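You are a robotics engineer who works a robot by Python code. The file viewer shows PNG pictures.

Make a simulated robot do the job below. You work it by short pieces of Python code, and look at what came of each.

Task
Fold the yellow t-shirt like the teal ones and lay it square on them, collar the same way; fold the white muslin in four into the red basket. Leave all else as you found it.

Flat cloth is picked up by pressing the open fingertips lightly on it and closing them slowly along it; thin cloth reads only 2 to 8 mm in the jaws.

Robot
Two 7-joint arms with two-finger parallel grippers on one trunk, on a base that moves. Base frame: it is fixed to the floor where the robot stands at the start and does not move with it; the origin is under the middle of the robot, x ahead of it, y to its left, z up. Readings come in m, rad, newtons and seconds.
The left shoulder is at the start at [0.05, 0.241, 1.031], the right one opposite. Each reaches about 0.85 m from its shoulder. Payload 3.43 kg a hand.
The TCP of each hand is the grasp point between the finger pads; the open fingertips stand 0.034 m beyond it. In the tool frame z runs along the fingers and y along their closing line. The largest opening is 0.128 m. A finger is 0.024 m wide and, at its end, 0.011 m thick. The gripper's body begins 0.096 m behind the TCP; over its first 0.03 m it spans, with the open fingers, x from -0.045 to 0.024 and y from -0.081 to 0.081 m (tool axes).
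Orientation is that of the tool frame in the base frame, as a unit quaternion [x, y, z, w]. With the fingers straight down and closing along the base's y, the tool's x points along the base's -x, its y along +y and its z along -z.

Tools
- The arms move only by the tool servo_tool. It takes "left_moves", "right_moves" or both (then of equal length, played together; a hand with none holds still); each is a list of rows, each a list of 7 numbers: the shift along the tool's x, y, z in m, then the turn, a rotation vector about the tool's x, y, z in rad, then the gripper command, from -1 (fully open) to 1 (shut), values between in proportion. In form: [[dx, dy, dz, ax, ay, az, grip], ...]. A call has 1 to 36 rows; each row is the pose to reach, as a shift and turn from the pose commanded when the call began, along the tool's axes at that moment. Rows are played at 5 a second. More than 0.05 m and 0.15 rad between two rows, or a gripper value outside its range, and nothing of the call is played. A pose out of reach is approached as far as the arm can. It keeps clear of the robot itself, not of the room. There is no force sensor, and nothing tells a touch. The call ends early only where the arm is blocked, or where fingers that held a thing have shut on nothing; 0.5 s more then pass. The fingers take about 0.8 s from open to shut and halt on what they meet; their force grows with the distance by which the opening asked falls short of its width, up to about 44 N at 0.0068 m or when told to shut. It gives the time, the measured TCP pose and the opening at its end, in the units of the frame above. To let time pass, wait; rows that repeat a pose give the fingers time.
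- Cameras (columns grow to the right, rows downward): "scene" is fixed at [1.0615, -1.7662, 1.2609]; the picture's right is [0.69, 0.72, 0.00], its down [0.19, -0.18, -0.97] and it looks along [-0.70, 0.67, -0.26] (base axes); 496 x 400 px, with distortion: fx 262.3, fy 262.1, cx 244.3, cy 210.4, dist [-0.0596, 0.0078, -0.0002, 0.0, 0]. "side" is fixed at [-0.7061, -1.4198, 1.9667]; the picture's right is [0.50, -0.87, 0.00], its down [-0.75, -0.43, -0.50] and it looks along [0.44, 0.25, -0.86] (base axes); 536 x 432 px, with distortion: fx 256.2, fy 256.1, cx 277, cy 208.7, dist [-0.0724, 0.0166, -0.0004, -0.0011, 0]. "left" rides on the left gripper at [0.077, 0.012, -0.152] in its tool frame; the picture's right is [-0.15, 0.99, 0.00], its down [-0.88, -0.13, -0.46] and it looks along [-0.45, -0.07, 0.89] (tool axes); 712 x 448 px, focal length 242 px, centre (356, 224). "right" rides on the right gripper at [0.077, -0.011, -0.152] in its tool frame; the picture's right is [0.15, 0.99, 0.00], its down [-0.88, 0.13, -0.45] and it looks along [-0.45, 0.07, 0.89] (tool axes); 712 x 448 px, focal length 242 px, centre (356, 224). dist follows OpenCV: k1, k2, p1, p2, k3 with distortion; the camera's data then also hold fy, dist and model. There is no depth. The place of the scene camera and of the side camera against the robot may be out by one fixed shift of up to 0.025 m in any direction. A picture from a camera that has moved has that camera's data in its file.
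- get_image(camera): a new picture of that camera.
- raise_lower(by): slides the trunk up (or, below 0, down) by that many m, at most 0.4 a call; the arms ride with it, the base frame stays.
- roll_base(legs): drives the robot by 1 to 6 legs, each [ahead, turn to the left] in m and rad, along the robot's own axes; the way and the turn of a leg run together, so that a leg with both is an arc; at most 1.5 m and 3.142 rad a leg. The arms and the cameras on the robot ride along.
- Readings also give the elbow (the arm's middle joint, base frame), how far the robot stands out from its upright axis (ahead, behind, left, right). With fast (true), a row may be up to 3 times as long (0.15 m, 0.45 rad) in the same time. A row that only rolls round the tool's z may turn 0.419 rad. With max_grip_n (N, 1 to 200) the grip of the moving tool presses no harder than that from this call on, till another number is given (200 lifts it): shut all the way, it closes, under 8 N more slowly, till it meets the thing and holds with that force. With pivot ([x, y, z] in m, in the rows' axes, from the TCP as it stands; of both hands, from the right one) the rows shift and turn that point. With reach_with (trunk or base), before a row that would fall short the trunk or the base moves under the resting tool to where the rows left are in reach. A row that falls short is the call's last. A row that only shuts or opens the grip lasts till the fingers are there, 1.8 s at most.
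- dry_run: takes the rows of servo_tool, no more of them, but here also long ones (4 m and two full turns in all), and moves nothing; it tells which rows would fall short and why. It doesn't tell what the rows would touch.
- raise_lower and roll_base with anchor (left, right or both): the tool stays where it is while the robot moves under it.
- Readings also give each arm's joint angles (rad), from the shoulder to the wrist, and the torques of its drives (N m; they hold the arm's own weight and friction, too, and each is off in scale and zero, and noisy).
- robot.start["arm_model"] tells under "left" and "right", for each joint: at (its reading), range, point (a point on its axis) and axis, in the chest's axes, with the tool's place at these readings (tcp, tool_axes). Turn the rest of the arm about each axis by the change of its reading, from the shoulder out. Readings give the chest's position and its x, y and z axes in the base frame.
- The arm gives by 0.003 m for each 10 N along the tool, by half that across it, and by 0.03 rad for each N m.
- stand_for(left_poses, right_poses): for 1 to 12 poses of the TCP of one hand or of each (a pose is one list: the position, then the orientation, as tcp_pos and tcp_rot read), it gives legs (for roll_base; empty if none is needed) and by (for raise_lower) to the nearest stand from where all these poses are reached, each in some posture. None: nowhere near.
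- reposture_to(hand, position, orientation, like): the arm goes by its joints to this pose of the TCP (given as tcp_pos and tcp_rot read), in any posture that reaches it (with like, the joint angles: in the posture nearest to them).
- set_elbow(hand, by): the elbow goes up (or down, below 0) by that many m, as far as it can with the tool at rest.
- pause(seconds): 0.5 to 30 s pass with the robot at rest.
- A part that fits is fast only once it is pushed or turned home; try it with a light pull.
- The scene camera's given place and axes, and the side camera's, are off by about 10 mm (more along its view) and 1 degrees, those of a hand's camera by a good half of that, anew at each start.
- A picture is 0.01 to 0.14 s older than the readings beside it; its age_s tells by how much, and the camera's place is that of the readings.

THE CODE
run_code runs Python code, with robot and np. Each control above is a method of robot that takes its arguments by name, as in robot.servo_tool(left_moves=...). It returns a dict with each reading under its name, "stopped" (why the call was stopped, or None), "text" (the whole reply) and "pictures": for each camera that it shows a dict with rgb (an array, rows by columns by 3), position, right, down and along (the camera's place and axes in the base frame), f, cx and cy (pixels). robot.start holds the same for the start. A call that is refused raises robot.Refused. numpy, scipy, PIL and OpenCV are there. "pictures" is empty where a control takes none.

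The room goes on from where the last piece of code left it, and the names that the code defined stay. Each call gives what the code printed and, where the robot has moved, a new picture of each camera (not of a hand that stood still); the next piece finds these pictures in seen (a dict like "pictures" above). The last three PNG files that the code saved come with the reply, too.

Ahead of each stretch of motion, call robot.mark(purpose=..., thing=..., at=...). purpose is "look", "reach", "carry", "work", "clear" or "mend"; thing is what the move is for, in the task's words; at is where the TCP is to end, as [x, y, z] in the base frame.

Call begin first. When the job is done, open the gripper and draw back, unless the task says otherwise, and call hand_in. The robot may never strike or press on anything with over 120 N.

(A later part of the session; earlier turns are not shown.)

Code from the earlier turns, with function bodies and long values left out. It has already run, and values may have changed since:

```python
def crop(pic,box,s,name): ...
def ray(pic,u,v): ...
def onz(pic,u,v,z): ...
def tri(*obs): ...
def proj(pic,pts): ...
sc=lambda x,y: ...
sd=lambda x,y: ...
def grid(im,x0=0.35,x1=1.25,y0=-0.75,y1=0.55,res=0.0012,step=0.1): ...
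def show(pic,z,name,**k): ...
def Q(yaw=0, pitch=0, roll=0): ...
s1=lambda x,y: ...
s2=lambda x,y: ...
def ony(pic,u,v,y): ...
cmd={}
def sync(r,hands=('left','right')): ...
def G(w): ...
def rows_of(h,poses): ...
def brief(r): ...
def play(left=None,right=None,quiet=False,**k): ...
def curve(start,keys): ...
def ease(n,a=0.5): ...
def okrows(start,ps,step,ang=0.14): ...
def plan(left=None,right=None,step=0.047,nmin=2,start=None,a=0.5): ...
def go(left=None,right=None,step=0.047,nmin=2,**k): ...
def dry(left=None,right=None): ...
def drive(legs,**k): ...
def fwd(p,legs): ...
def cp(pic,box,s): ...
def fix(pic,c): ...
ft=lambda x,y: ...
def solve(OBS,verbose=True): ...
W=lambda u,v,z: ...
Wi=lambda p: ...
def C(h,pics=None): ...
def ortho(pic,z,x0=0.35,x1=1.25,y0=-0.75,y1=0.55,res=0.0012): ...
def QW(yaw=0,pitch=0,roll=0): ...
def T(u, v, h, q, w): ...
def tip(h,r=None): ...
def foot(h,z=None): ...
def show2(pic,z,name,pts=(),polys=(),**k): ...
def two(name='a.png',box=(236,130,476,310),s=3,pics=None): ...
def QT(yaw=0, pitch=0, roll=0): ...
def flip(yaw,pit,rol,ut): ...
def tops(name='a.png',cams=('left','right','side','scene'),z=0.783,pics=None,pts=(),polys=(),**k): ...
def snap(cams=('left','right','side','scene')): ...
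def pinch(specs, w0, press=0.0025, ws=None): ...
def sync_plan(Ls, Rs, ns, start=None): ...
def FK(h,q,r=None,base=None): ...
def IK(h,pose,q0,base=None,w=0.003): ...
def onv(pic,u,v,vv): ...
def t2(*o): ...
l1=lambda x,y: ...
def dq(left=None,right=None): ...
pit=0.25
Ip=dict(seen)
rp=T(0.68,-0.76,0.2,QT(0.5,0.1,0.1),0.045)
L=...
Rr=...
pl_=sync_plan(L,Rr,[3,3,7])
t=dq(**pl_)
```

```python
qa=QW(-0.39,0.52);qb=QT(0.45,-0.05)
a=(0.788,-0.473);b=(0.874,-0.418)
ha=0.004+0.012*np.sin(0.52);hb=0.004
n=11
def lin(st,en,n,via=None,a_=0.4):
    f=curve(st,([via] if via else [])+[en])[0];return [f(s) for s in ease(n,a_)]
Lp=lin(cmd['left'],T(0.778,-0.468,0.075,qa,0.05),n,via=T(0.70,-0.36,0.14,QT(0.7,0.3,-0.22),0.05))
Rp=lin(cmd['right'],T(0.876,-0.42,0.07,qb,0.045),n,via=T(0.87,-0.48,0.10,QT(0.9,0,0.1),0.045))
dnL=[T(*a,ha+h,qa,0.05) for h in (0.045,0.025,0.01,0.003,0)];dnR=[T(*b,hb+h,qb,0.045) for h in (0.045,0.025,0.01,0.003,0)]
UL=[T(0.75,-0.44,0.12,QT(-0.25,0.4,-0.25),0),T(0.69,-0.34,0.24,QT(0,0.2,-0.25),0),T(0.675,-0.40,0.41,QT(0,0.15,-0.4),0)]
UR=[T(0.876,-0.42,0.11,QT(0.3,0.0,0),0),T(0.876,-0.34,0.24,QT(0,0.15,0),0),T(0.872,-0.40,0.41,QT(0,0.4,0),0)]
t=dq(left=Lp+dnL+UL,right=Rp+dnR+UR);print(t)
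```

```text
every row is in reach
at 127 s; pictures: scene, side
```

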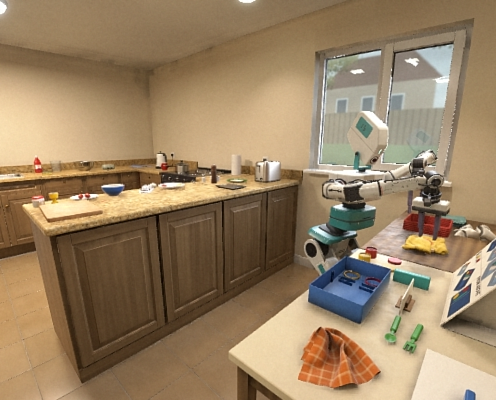

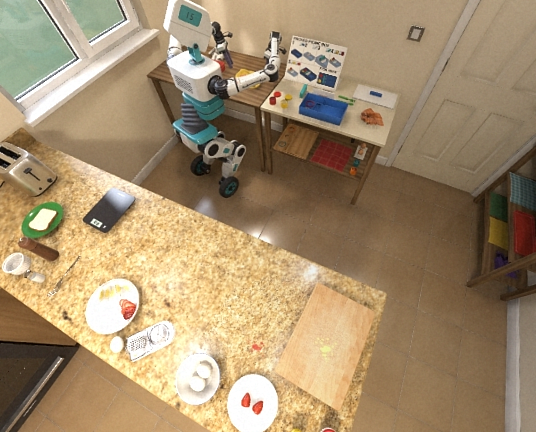

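```python
print(dq(left=[T(0.79,-0.35,0.1,QT(0,0),0)],right=[T(0.80,-0.37,0.1,QT(0,0),0)]))
from scipy.spatial import cKDTree
def boxpts(x0,x1,y0,y1,z0,z1,d=0.008):
    g=np.stack(np.meshgrid(*[np.linspace(a_,b_,max(2,int(abs(b_-a_)/d)+1)) for a_,b_ in ((x0,x1),(y0,y1),(z0,z1))],indexing='ij'),-1).reshape(-1,3);return g
BODY=np.vstack([boxpts(-0.045,0.024,-0.081,0.081,-0.126,-0.096),boxpts(-0.045,0.035,-0.075,0.075,-0.16,-0.126),boxpts(-0.045,0.045,-0.045,0.045,-0.28,-0.16),boxpts(0.04,0.1,-0.032,0.032,-0.18,-0.14)])
def handpts(p):
    w=(1-p[2])*0.064
    f=np.vstack([boxpts(-0.012,0.012,s*w/2,s*(w/2+0.018),-0.096,0.034) for s in (-1,1)])
    return p[0]+p[1].apply(np.vstack([BODY,f]))
def gap(Ls,Rs): return np.round([cKDTree(handpts(a_)).query(handpts(b_))[0].min() for a_,b_ in zip(Ls,Rs)],3)
print(gap(Lp+dnL+UL,Rp+dnR+UR))
```

```text
left hand would fall short: row 1 (row 1: the arm would meet the other arm; short by 0.015 m and 0.262 rad; another posture of the arm reaches the last pose; with reach_with the robot looks for a place from which the rows are in reach)
right hand would fall short: row 1 (row 1: the arm would meet the other arm; short by 0.02 m and 0.157 rad; another posture of the arm reaches the last pose; with reach_with the robot looks for a place from which the rows are in reach)
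[0.176 0.153 0.145 0.122 0.116 0.101 0.074 0.068 0.055 0.049 0.033 0.02  0.02  0.02  0.02  0.02  0.041 0.044 0.001]
at 127 s; pictures: scene, side
```

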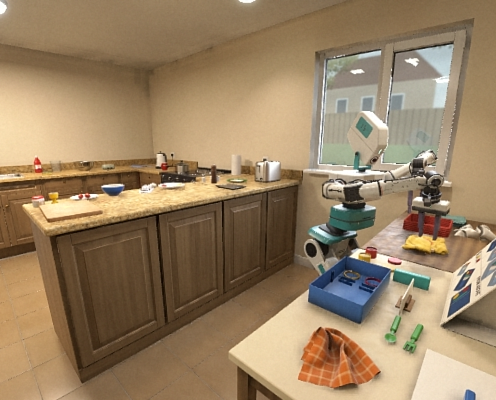

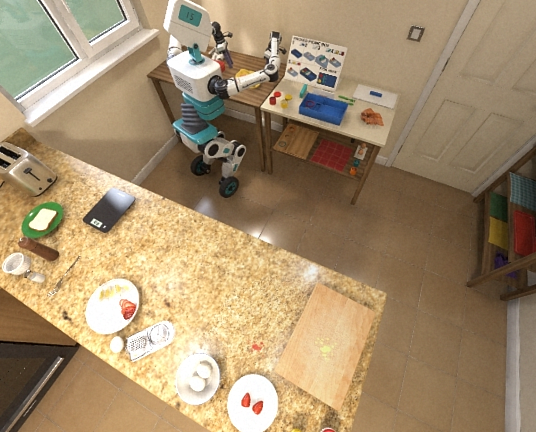

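```python
robot.mark(purpose='mend',thing='yellow t-shirt',at=[float(x) for x in dnL[-1][0]])
r=play(left=Lp,right=Rp,fast=True,quiet=True)
r=play(left=dnL,right=dnR)
print(tip('left'),tip('right'))
pp=snap(('left','right'));two(pics=pp,name='b.png',box=(216,100,516,320),s=2)
r=play(left=[T(*a,ha+0.001,qa,w) for w in (0.032,0.017,0)],right=[T(*b,hb+0.001,qb,w) for w in (0.03,0.017,0)])
```

```text
t 130.9 stopped None
  left [ 0.8055 -0.4053  0.8178] err [-0.0005  0.0005  0.0003] w 0.05 elbow [0.725, -0.094, 1.139] q [1.953, -0.12, -1.972, 1.592, -1.737, 1.138, -1.468]
  right [ 0.9052 -0.3491  0.8197] err [-0.0001  0.0003  0.0037] w 0.045 elbow [0.664, -0.512, 1.052] q [1.639, 0.049, -1.625, 0.887, 1.688, -1.611, 0.106]
  base [0.3588, -0.2085, -0.2] chest [0.3575, -0.2083, 1.032]
[ 0.7876 -0.4725  0.0103] [ 0.874  -0.4175  0.0077]
t 133.1 stopped None
  left [ 0.8057 -0.405   0.8188] err [-0.0003  0.0008  0.0003] w 0.0029 elbow [0.724, -0.094, 1.139] q [1.955, -0.12, -1.972, 1.595, -1.738, 1.14, -1.466]
  right [ 0.9048 -0.3488  0.8201] err [-0.0005  0.0006  0.0031] w 0.004 elbow [0.663, -0.513, 1.052] q [1.639, 0.052, -1.623, 0.894, 1.688, -1.611, 0.108]
  base [0.3588, -0.2085, -0.2] chest [0.3575, -0.2082, 1.0319]
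at 133 s; pictures: scene, right, left, side, b.png
```

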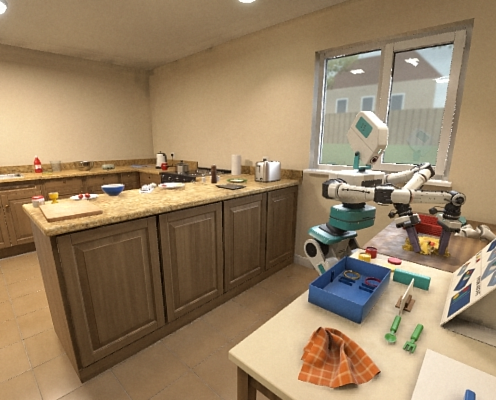

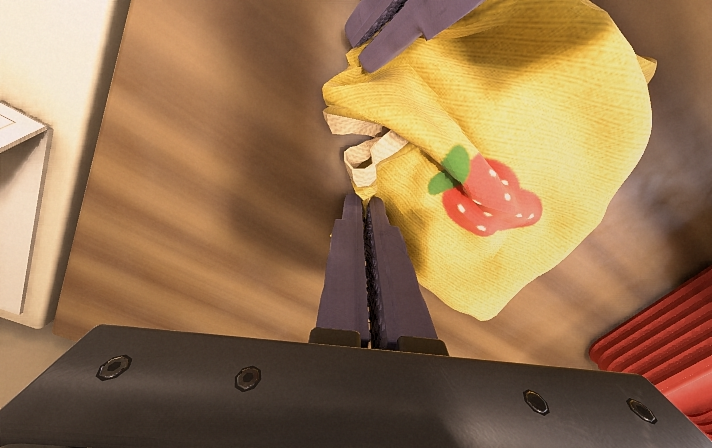

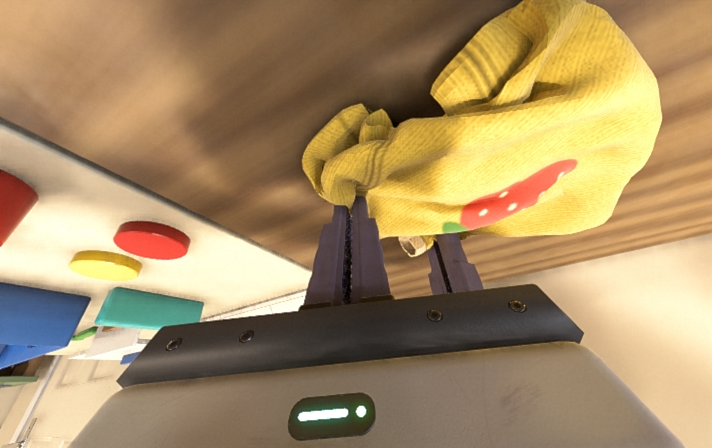

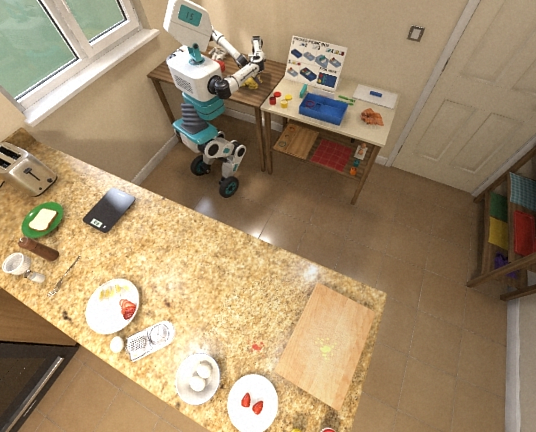

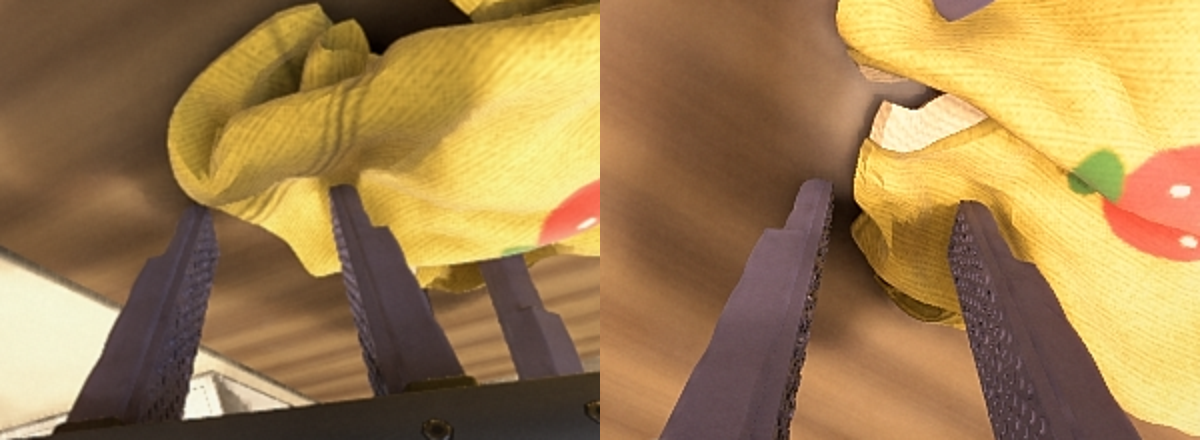

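```python
UL=[T(0.755,-0.45,0.11,QT(-0.25,0.42,-0.25),0),T(0.705,-0.41,0.24,QT(-0.05,0.3,-0.32),0),T(0.69,-0.47,0.405,QT(0,0.25,-0.5),0)]
UR=[T(0.874,-0.425,0.11,QT(0.3,0.0,0),0),T(0.872,-0.41,0.24,QT(0.05,0.15,0),0),T(0.868,-0.47,0.405,QT(0,0.35,0.0),0)]
DL=[T(0.69,-0.515,0.385,QT(0,0.25,-0.55),0),T(0.69,-0.36,0.22,QT(0,0.2,-0.45),0),T(0.69,-0.185,0.03,QT(0,0.15,-0.4),0)]
DR=[T(0.868,-0.515,0.385,QT(0,0.35,0),0),T(0.868,-0.36,0.22,QT(0,0.2,-0.1),0),T(0.868,-0.185,0.03,QT(0,0.15,0),0)]
pl_=sync_plan(UL,UR,[5,5,7]);print(gap(pl_['left'][2::3]+DL,pl_['right'][2::3]+DR))
print(dq(left=pl_['left']+DL,right=pl_['right']+DR))
t=dq(**pl_)
if 'every row' in t:
    robot.mark(purpose='mend',thing='yellow t-shirt',at=[float(x) for x in UL[-1][0]])
    r=play(**pl_)
    pp=snap();crop(pp['scene'],(380,130,490,280),7,'a.png');crop(pp['side'],(205,10,305,110),9,'b.png')
```

```text
[0.032 0.041 0.045 0.033 0.016 0.002 0.026 0.028]
left hand would fall short: row 20 (row 20: joint 4 at its end (1 is at the shoulder); short by 0.055 m and 0.017 rad; the last pose is in reach with the trunk moved by -0.1 m; with reach_with the robot looks for a place from which the rows are in reach)
right hand would fall short: row 20 (row 20: the arm would meet the robot's body; short by 0.075 m and 0.035 rad; no clear posture reaches the last pose from here; it does with the tool turned by [0.524, 0.035, 0.07] rad about the base axes; with reach_with the robot looks for a place from which the rows are in reach)
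t 139.3 stopped None
  left [ 0.7149 -0.3998  1.2115] err [ 0.0004  0.0006 -0.0004] w 0.0029 elbow [0.649, -0.032, 1.268] q [2.426, 0.03, -1.36, 1.173, -1.103, 1.566, -1.443]
  right [ 0.8888 -0.4032  1.2152] err [-0.0012 -0.0005  0.0003] w 0.0038 elbow [0.589, -0.4611, 1.24] q [2.307, -0.063, -1.463, 0.325, 1.719, -1.939, 0.194]
  base [0.3587, -0.2085, -0.2] chest [0.3582, -0.2083, 1.0308]
at 140 s; pictures: scene, right, left, side, a.png, b.png
```

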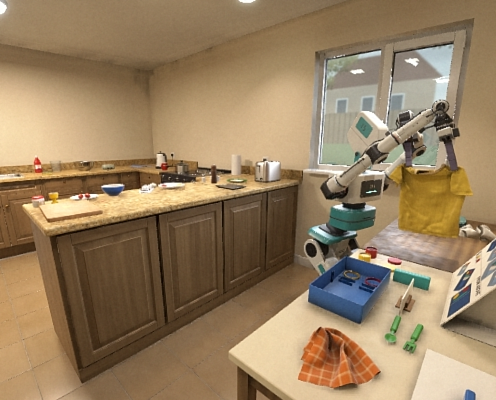

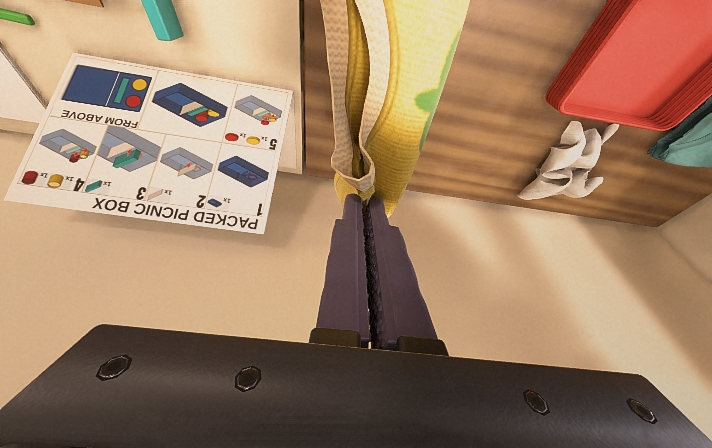

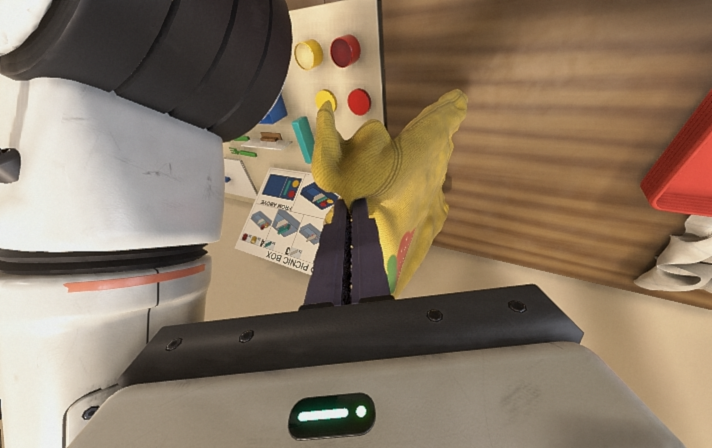

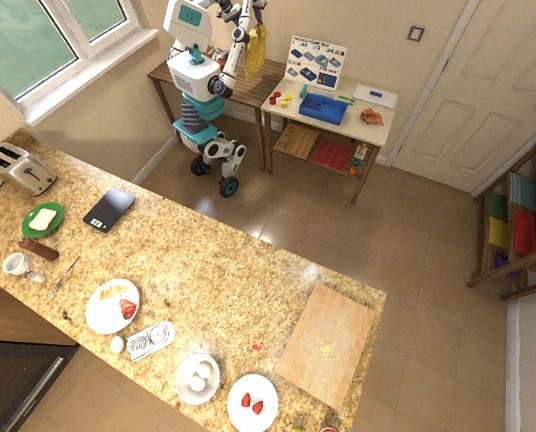

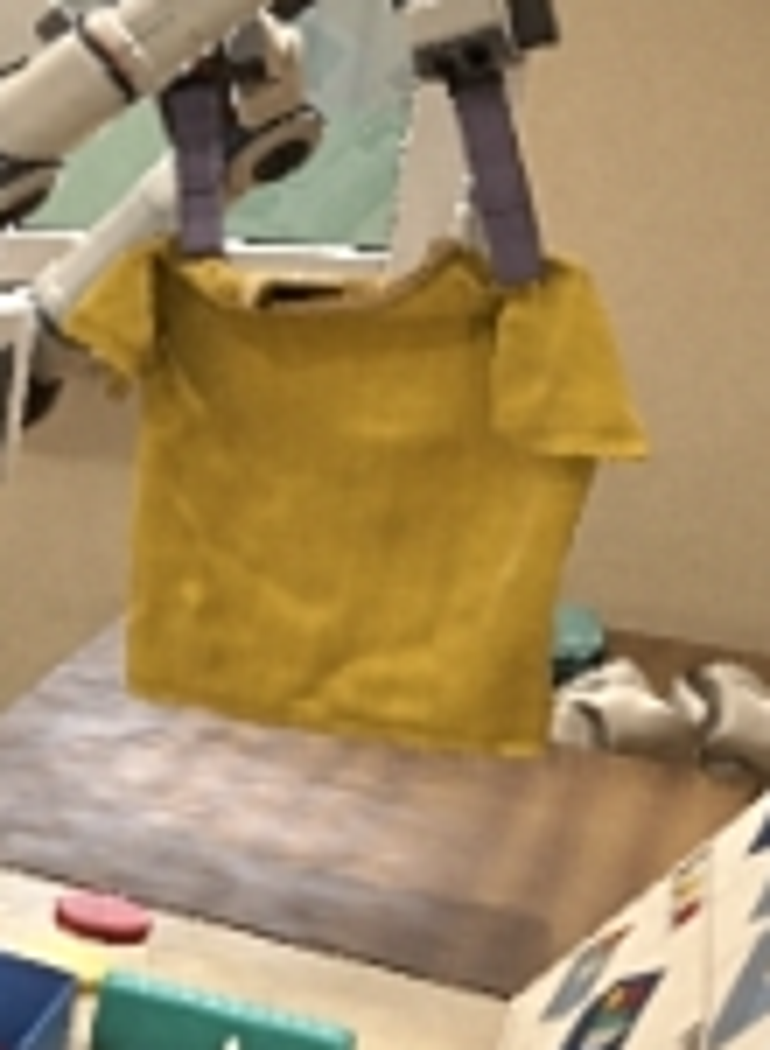

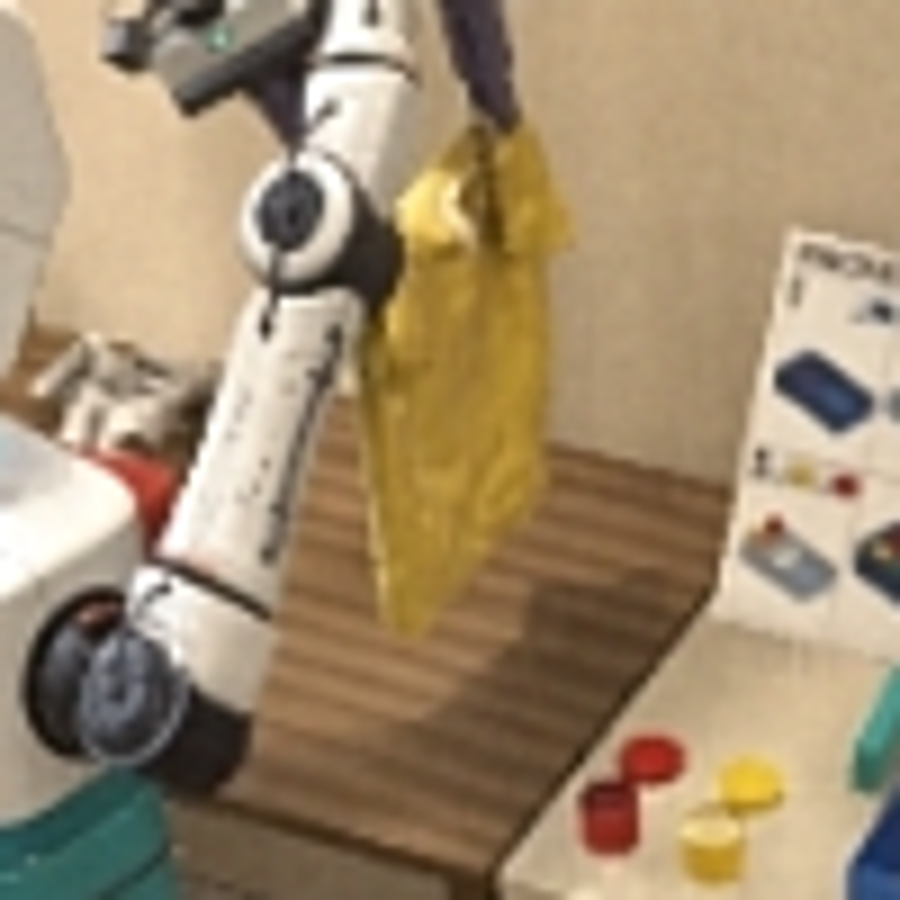

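```python
cs=C('scene');s7=cp(cs,(380,130),7);sd9=cp(C('side'),(205,10),9)
print(t2(s7(128,695),sd9(415,637)),t2(s7(545,755),sd9(548,475)))
print(onv(*s7(128,695),-0.46),onv(*s7(545,755),-0.46),onv(*s7(200,255),-0.47),onv(*s7(518,280),-0.47))
DL=[T(0.69,-0.515,0.365,QT(0,0.25,-0.55),0),T(0.69,-0.47,0.305,QT(0,0.24,-0.52),0),T(0.69,-0.35,0.185,QT(0,0.2,-0.42),0)]
DR=[T(0.868,-0.515,0.365,QT(0,0.3,0),0),T(0.868,-0.47,0.305,QT(0,0.24,-0.03),0),T(0.868,-0.35,0.185,QT(0,0.15,-0.1),0)]
pl_=sync_plan(DL,DR,[4,3,7]);print(gap(pl_['left'][2::3],pl_['right'][2::3]));print(dq(**pl_))
```

```text
(array([ 0.6832, -0.4653,  0.0947]), array([0.0012, 0.0012])) (array([ 0.9234, -0.4683,  0.1073]), array([0.0028, 0.0028]))
[ 0.6828 -0.46    0.0943] [ 0.9245 -0.46    0.1077] [ 0.6879 -0.47    0.4031] [ 0.8634 -0.47    0.4004]
[0.01  0.019 0.027 0.032]
left hand would fall short: row 1 (row 1: the arm would meet the other arm; short by 0.013 m and 0.0 rad; another posture of the arm reaches the last pose; with reach_with the robot looks for a place from which the rows are in reach)
at 142 s; pictures: scene, side
```

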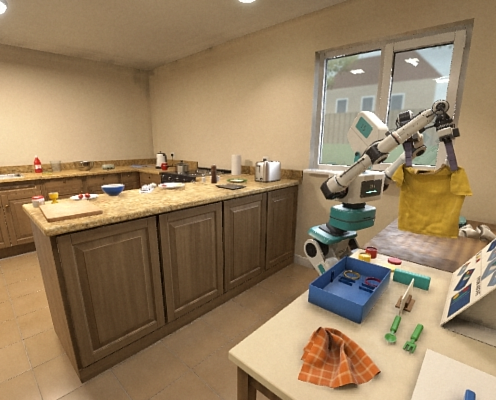

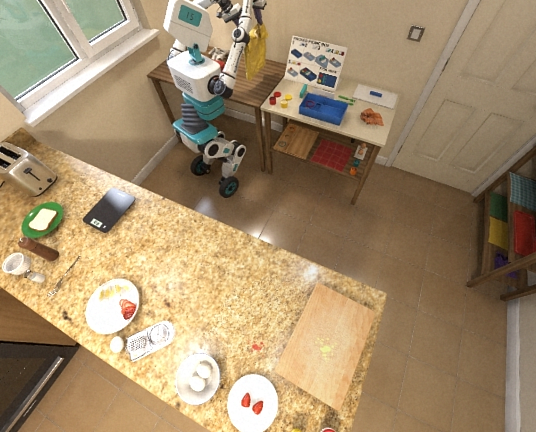

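```python
DL=[T(0.69,-0.505,0.375,QT(0,0.22,-0.55),0),T(0.69,-0.545,0.325,QT(0,0.22,-0.6),0),T(0.69,-0.50,0.265,QT(0,0.22,-0.55),0),T(0.69,-0.35,0.135,QT(0,0.2,-0.4),0)]
DR=[T(0.868,-0.505,0.375,QT(0,0.32,0.15),0),T(0.868,-0.545,0.325,QT(0,0.28,0.15),0),T(0.868,-0.50,0.265,QT(0,0.22,0.1),0),T(0.868,-0.35,0.135,QT(0,0.15,-0.1),0)]
pl_=sync_plan(DL,DR,[3,3,3,8]);print(gap(pl_['left'][2::3],pl_['right'][2::3]));t=dq(**pl_);print(t)
if 'every row' in t:
    robot.mark(purpose='mend',thing='yellow t-shirt',at=[float(x) for x in DL[-1][0]])
    r=play(**pl_)
    pp=snap();tops(pics=pp);crop(pp['scene'],(380,190,490,280),9,'b.png')
```

```text
[0.006 0.013 0.025 0.028 0.032]
every row is in reach
t 147.3 stopped None
  left [ 0.7074 -0.2821  0.9422] err [ 0.0003  0.0014 -0.0015] w 0.0029 elbow [0.711, 0.098, 1.188] q [2.168, 0.492, -1.681, 2.183, -1.386, 1.133, -1.101]
  right [ 0.8858 -0.2797  0.9457] err [-0.0012 -0.0005 -0.0008] w 0.0036 elbow [0.651, -0.482, 1.134] q [1.913, -0.038, -1.606, 1.058, 1.714, -1.665, 0.801]
  base [0.3588, -0.2085, -0.2] chest [0.3581, -0.2086, 1.0308]
at 148 s; pictures: scene, right, left, side, a.png, b.png
```

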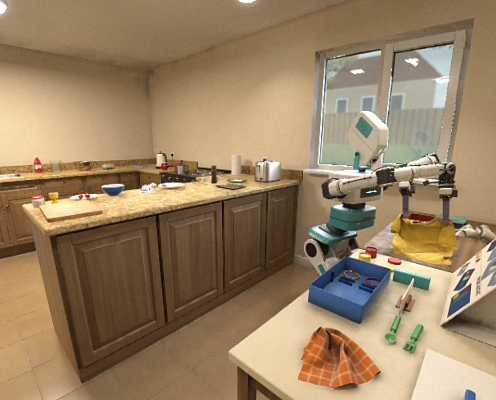

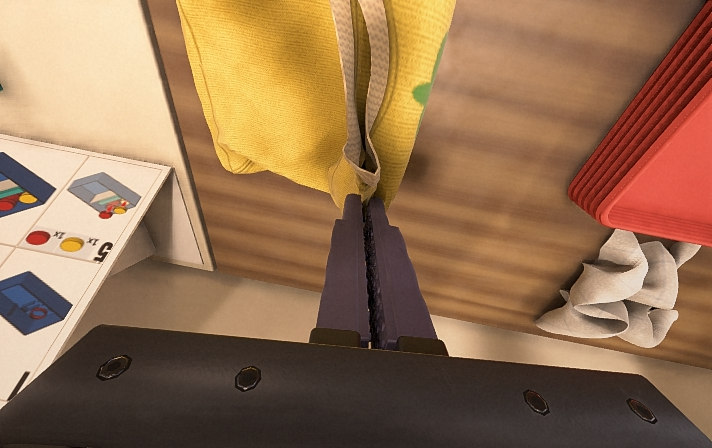

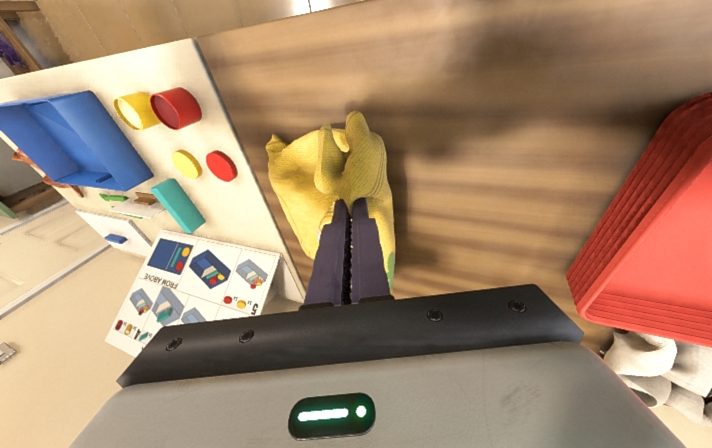

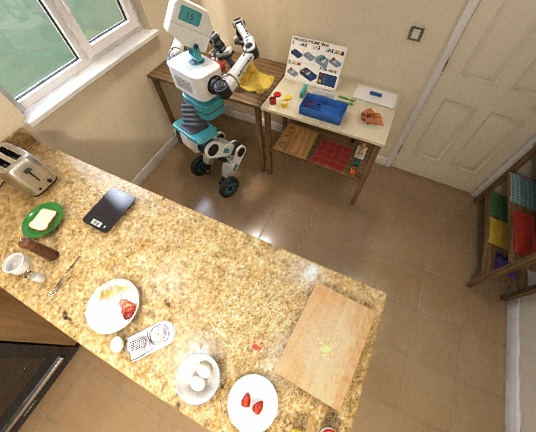

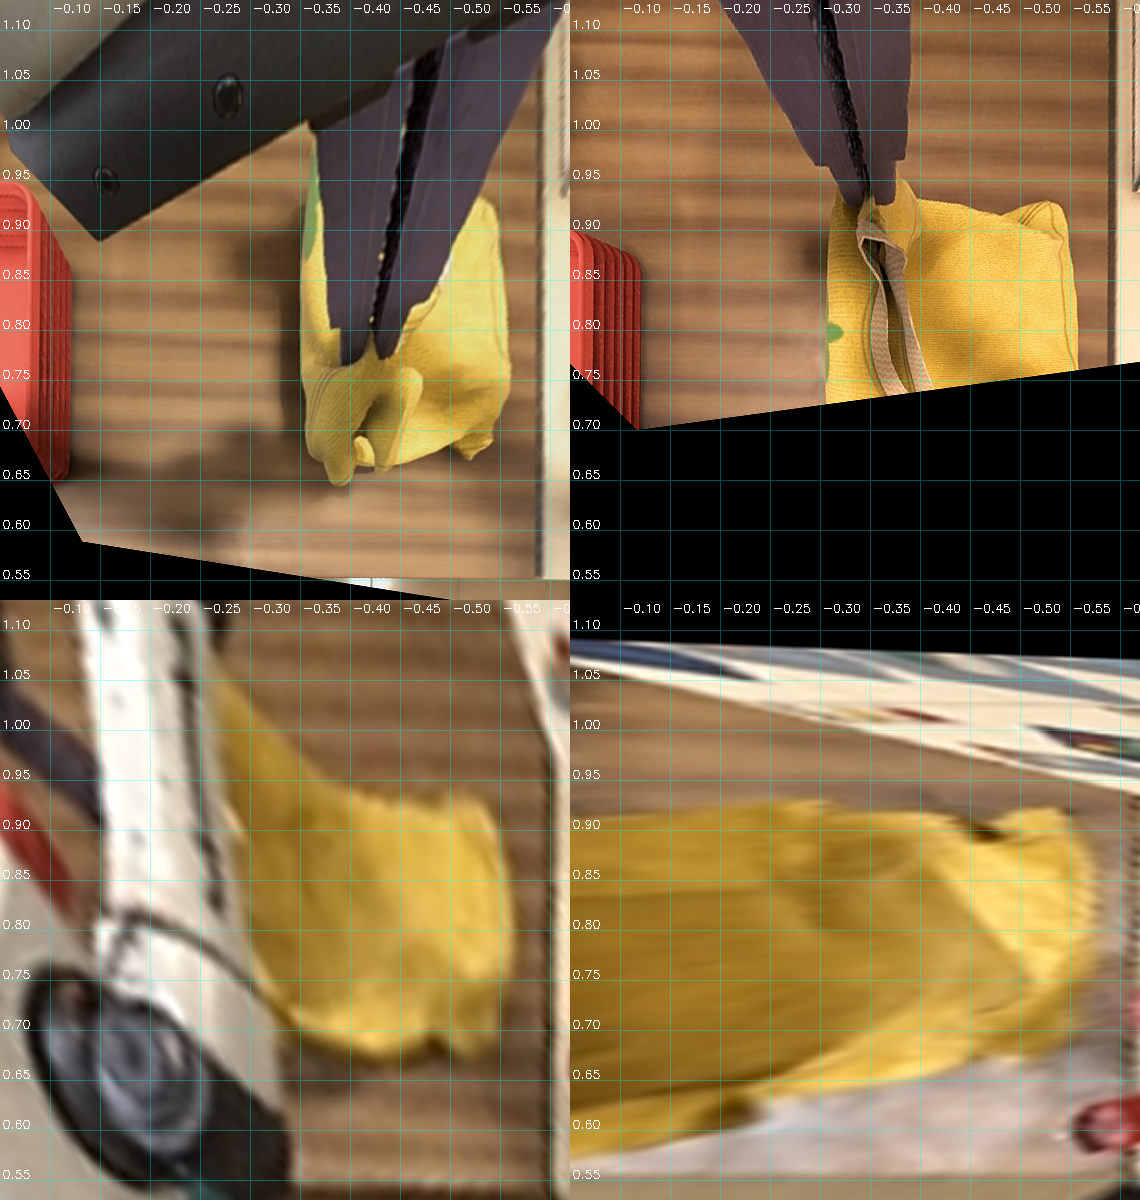

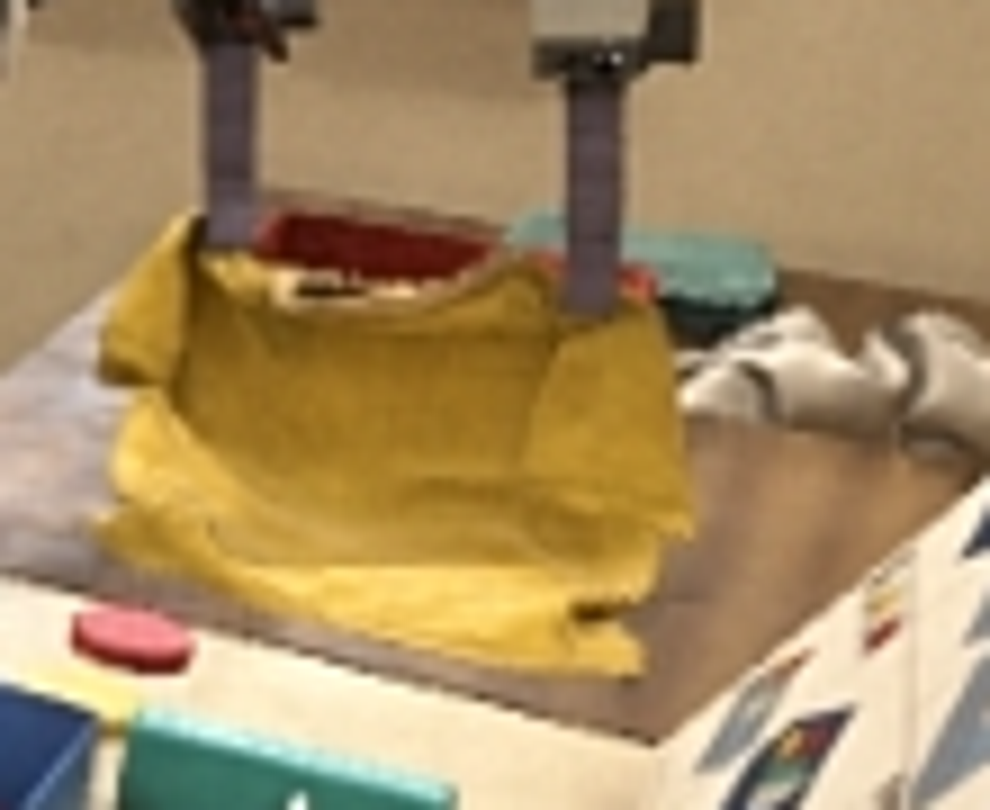

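```python
robot.mark(purpose='mend',thing='yellow t-shirt',at=[float(x) for x in T(0.69,-0.185,0.025,QT(0,0.15,-0.4),0)[0]])
r=drive([[0,0.28]],anchor='both')
ok=None
for rl,rr_ in ((-0.55,-0.3),(-0.5,-0.2),(-0.4,-0.1)):
    DL=[T(0.69,-0.265,0.07,QT(0,0.17,(rl-0.4)/2),0),T(0.69,-0.185,0.025,QT(0,0.15,rl),0)]
    DR=[T(0.868,-0.265,0.07,QT(0,0.15,(rr_-0.1)/2),0),T(0.868,-0.185,0.025,QT(0,0.15,rr_),0)]
    pl_=sync_plan(DL,DR,[5,5]);t=dq(**pl_);print(t)
    if 'every row' in t: ok=1;break
if ok:
    r=play(**pl_)
    pp=snap();tops(pics=pp);crop(pp['scene'],(380,190,490,280),9,'b.png')
```

```text
t 151.1 stopped None
  left [ 0.7078 -0.2813  0.9424] err [0. 0. 0.] w 0.0029 elbow [0.65, 0.103, 1.184] q [2.098, 0.211, -1.618, 1.957, -1.351, 1.094, -1.314]
  right [ 0.8866 -0.2785  0.946 ] err [0. 0. 0.] w 0.0036 elbow [0.709, -0.522, 1.137] q [1.948, 0.391, -1.642, 1.443, 1.73, -1.695, 1.026]
  base [0.3572, -0.2099, 0.083] chest [0.3581, -0.2084, 1.0301]
every row is in reach
t 153.9 stopped None
  left [ 0.6955 -0.1145  0.8313] err [-0.0003 -0.0003 -0.0004] w 0.0029 elbow [0.564, 0.287, 1.079] q [1.847, 0.927, -1.864, 2.381, -1.609, 0.846, -1.628]
  right [ 0.8734 -0.1088  0.8348] err [-0.0004 -0.0006 -0.0003] w 0.0036 elbow [0.705, -0.314, 1.077] q [1.745, -0.291, -1.782, 0.852, 1.604, -1.691, 1.089]
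  base [0.3572, -0.21, 0.083] chest [0.3581, -0.2085, 1.0301]
at 154 s; pictures: scene, right, left, side, a.png, b.png
```

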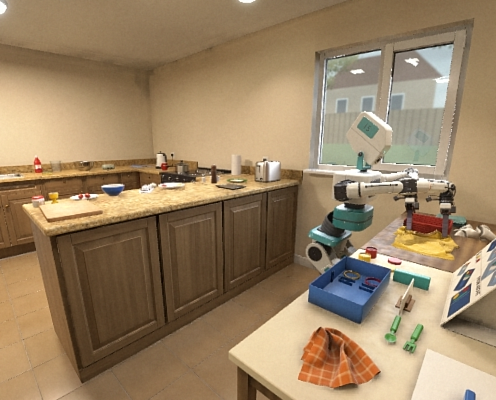

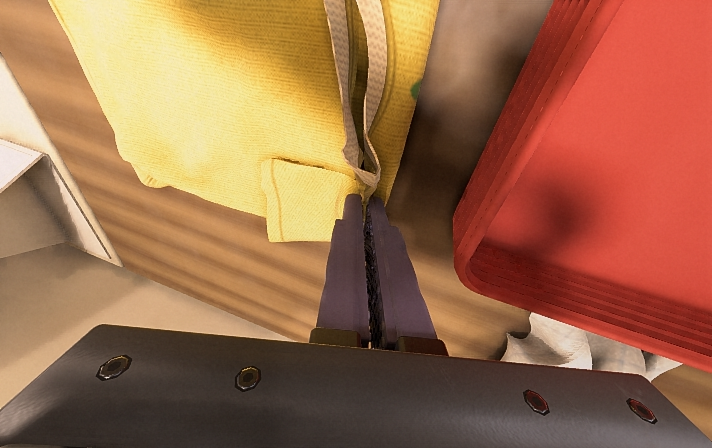

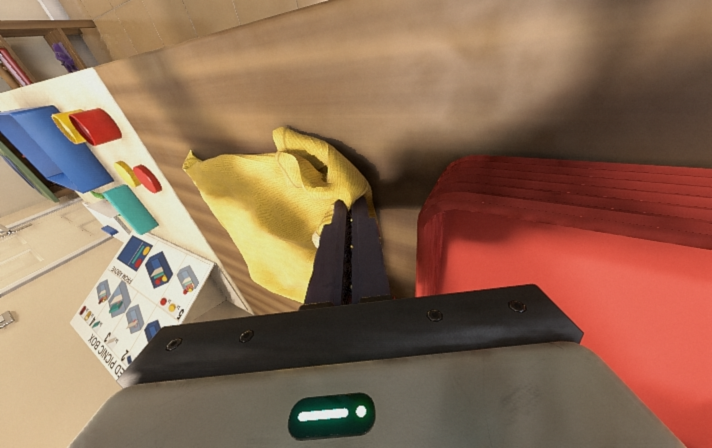

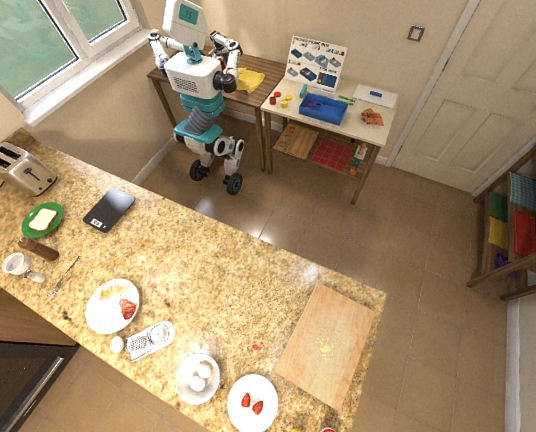

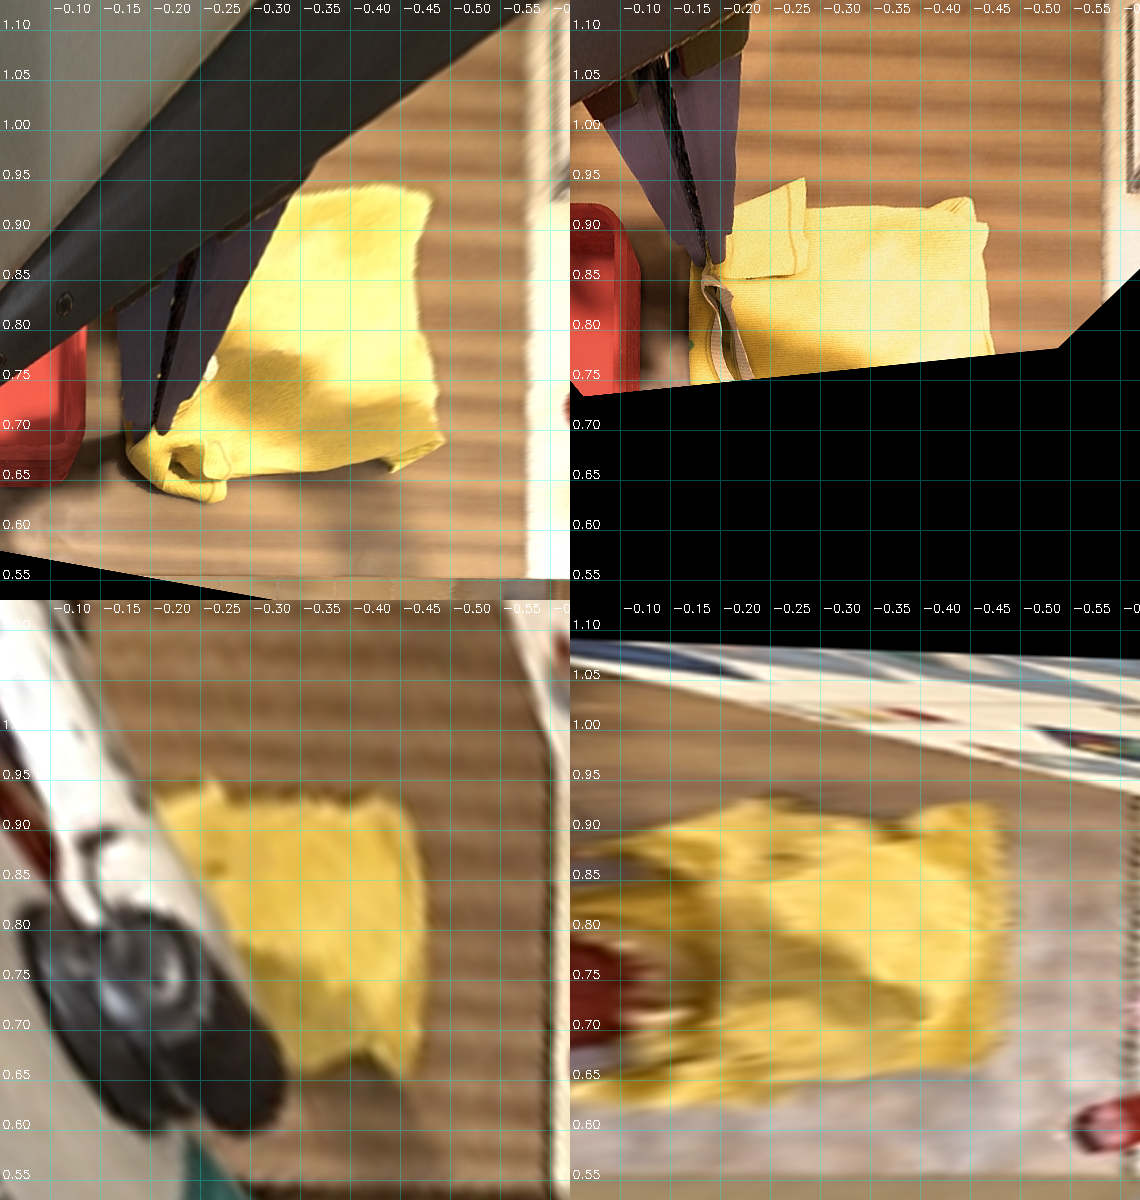

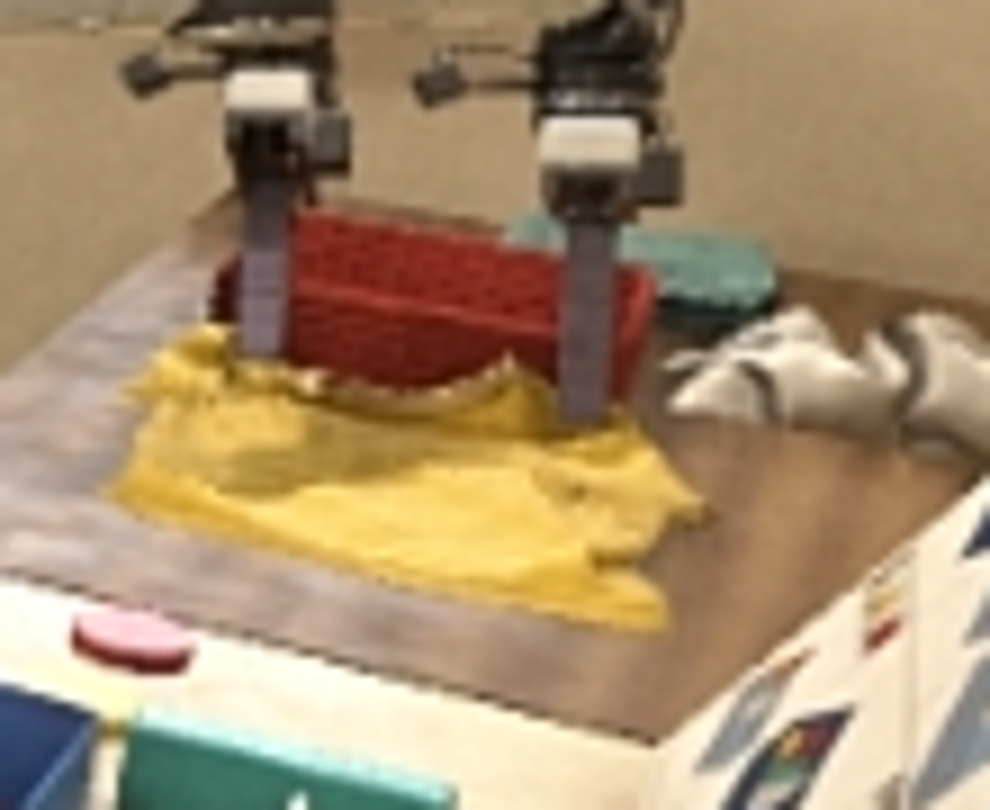

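```python
crop(seen['right'],(90,80,440,260),3,'c.png')
L=[T(0.69,-0.178,0.022,QT(0,0.15,-0.5),0.02),T(0.69,-0.158,0.024,QT(0,0.15,-0.3),0.022),T(0.69,-0.165,0.08,QT(0,0.15,-0.2),0.03),T(0.67,-0.21,0.17,QT(0,0.2,-0.1),0.04)]
Rr=[T(0.868,-0.178,0.02,QT(0,0.15,-0.25),0.02),T(0.868,-0.158,0.02,QT(0,0.15,-0.1),0.022),T(0.868,-0.18,0.08,QT(0,0.15,0),0.03),T(0.80,-0.45,0.16,QT(0.1,0.1,0),0.04)]
pl_=sync_plan(L,Rr,[3,3,3,8]);t=dq(**pl_);print(t)
if 'every row' in t:
    robot.mark(purpose='clear',thing='yellow t-shirt',at=[float(x) for x in L[-1][0]])
    r=play(**pl_)
    pp=snap();tops(pics=pp,cams=('left','right'),x0=0.58,x1=1.02,y0=-0.55,y1=-0.1,res=0.0006);crop(pp['scene'],(380,190,490,280),9,'b.png')
```

```text
Traceback (most recent call last):
  File "code66", line 5, in <module>
    pl_=sync_plan(L,Rr,[3,3,3,8]);t=dq(**pl_);print(t)
  File "code33", line 13, in sync_plan
    assert okrows(st[h],out[h],0.0495,0.149),h
           ~~~~~~^^^^^^^^^^^^^^^^^^^^^^^^^^^
AssertionError: right
at 154 s; pictures: c.png
```

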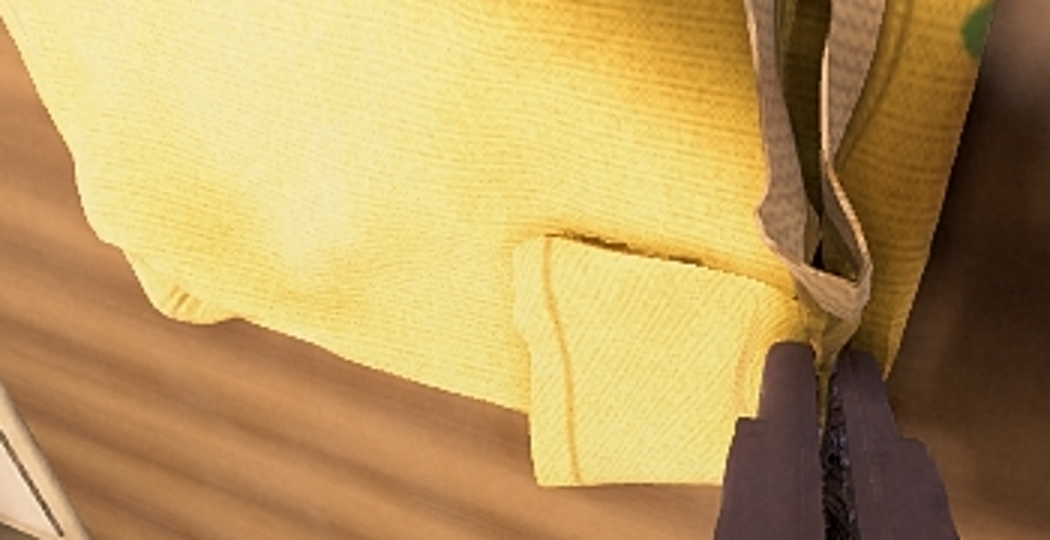

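```python
pl_=sync_plan(L,Rr,[3,3,3,10]);t=dq(**pl_);print(t)
if 'every row' in t:
    robot.mark(purpose='clear',thing='yellow t-shirt',at=[float(x) for x in L[-1][0]])
    r=play(**pl_)
    pp=snap();tops(pics=pp,cams=('left','right'),x0=0.58,x1=1.02,y0=-0.55,y1=-0.1,res=0.0006);crop(pp['scene'],(380,190,490,280),9,'b.png')
```

```text
every row is in reach
t 159.9 stopped None
  left [ 0.6773 -0.1556  0.9809] err [ 0.0001 -0.0006 -0.0003] w 0.0388 elbow [0.6, 0.163, 1.219] q [2.279, 0.422, -1.604, 2.063, -1.079, 1.414, -1.508]
  right [ 0.8291 -0.3875  0.9715] err [ 0.0002 -0.0001 -0.0003] w 0.0397 elbow [0.655, -0.636, 1.121] q [1.974, 0.803, -1.531, 1.758, 1.829, -1.78, 0.892]
  base [0.3572, -0.2099, 0.083] chest [0.3581, -0.2084, 1.03]
at 160 s; pictures: scene, right, left, side, a.png, b.png
```

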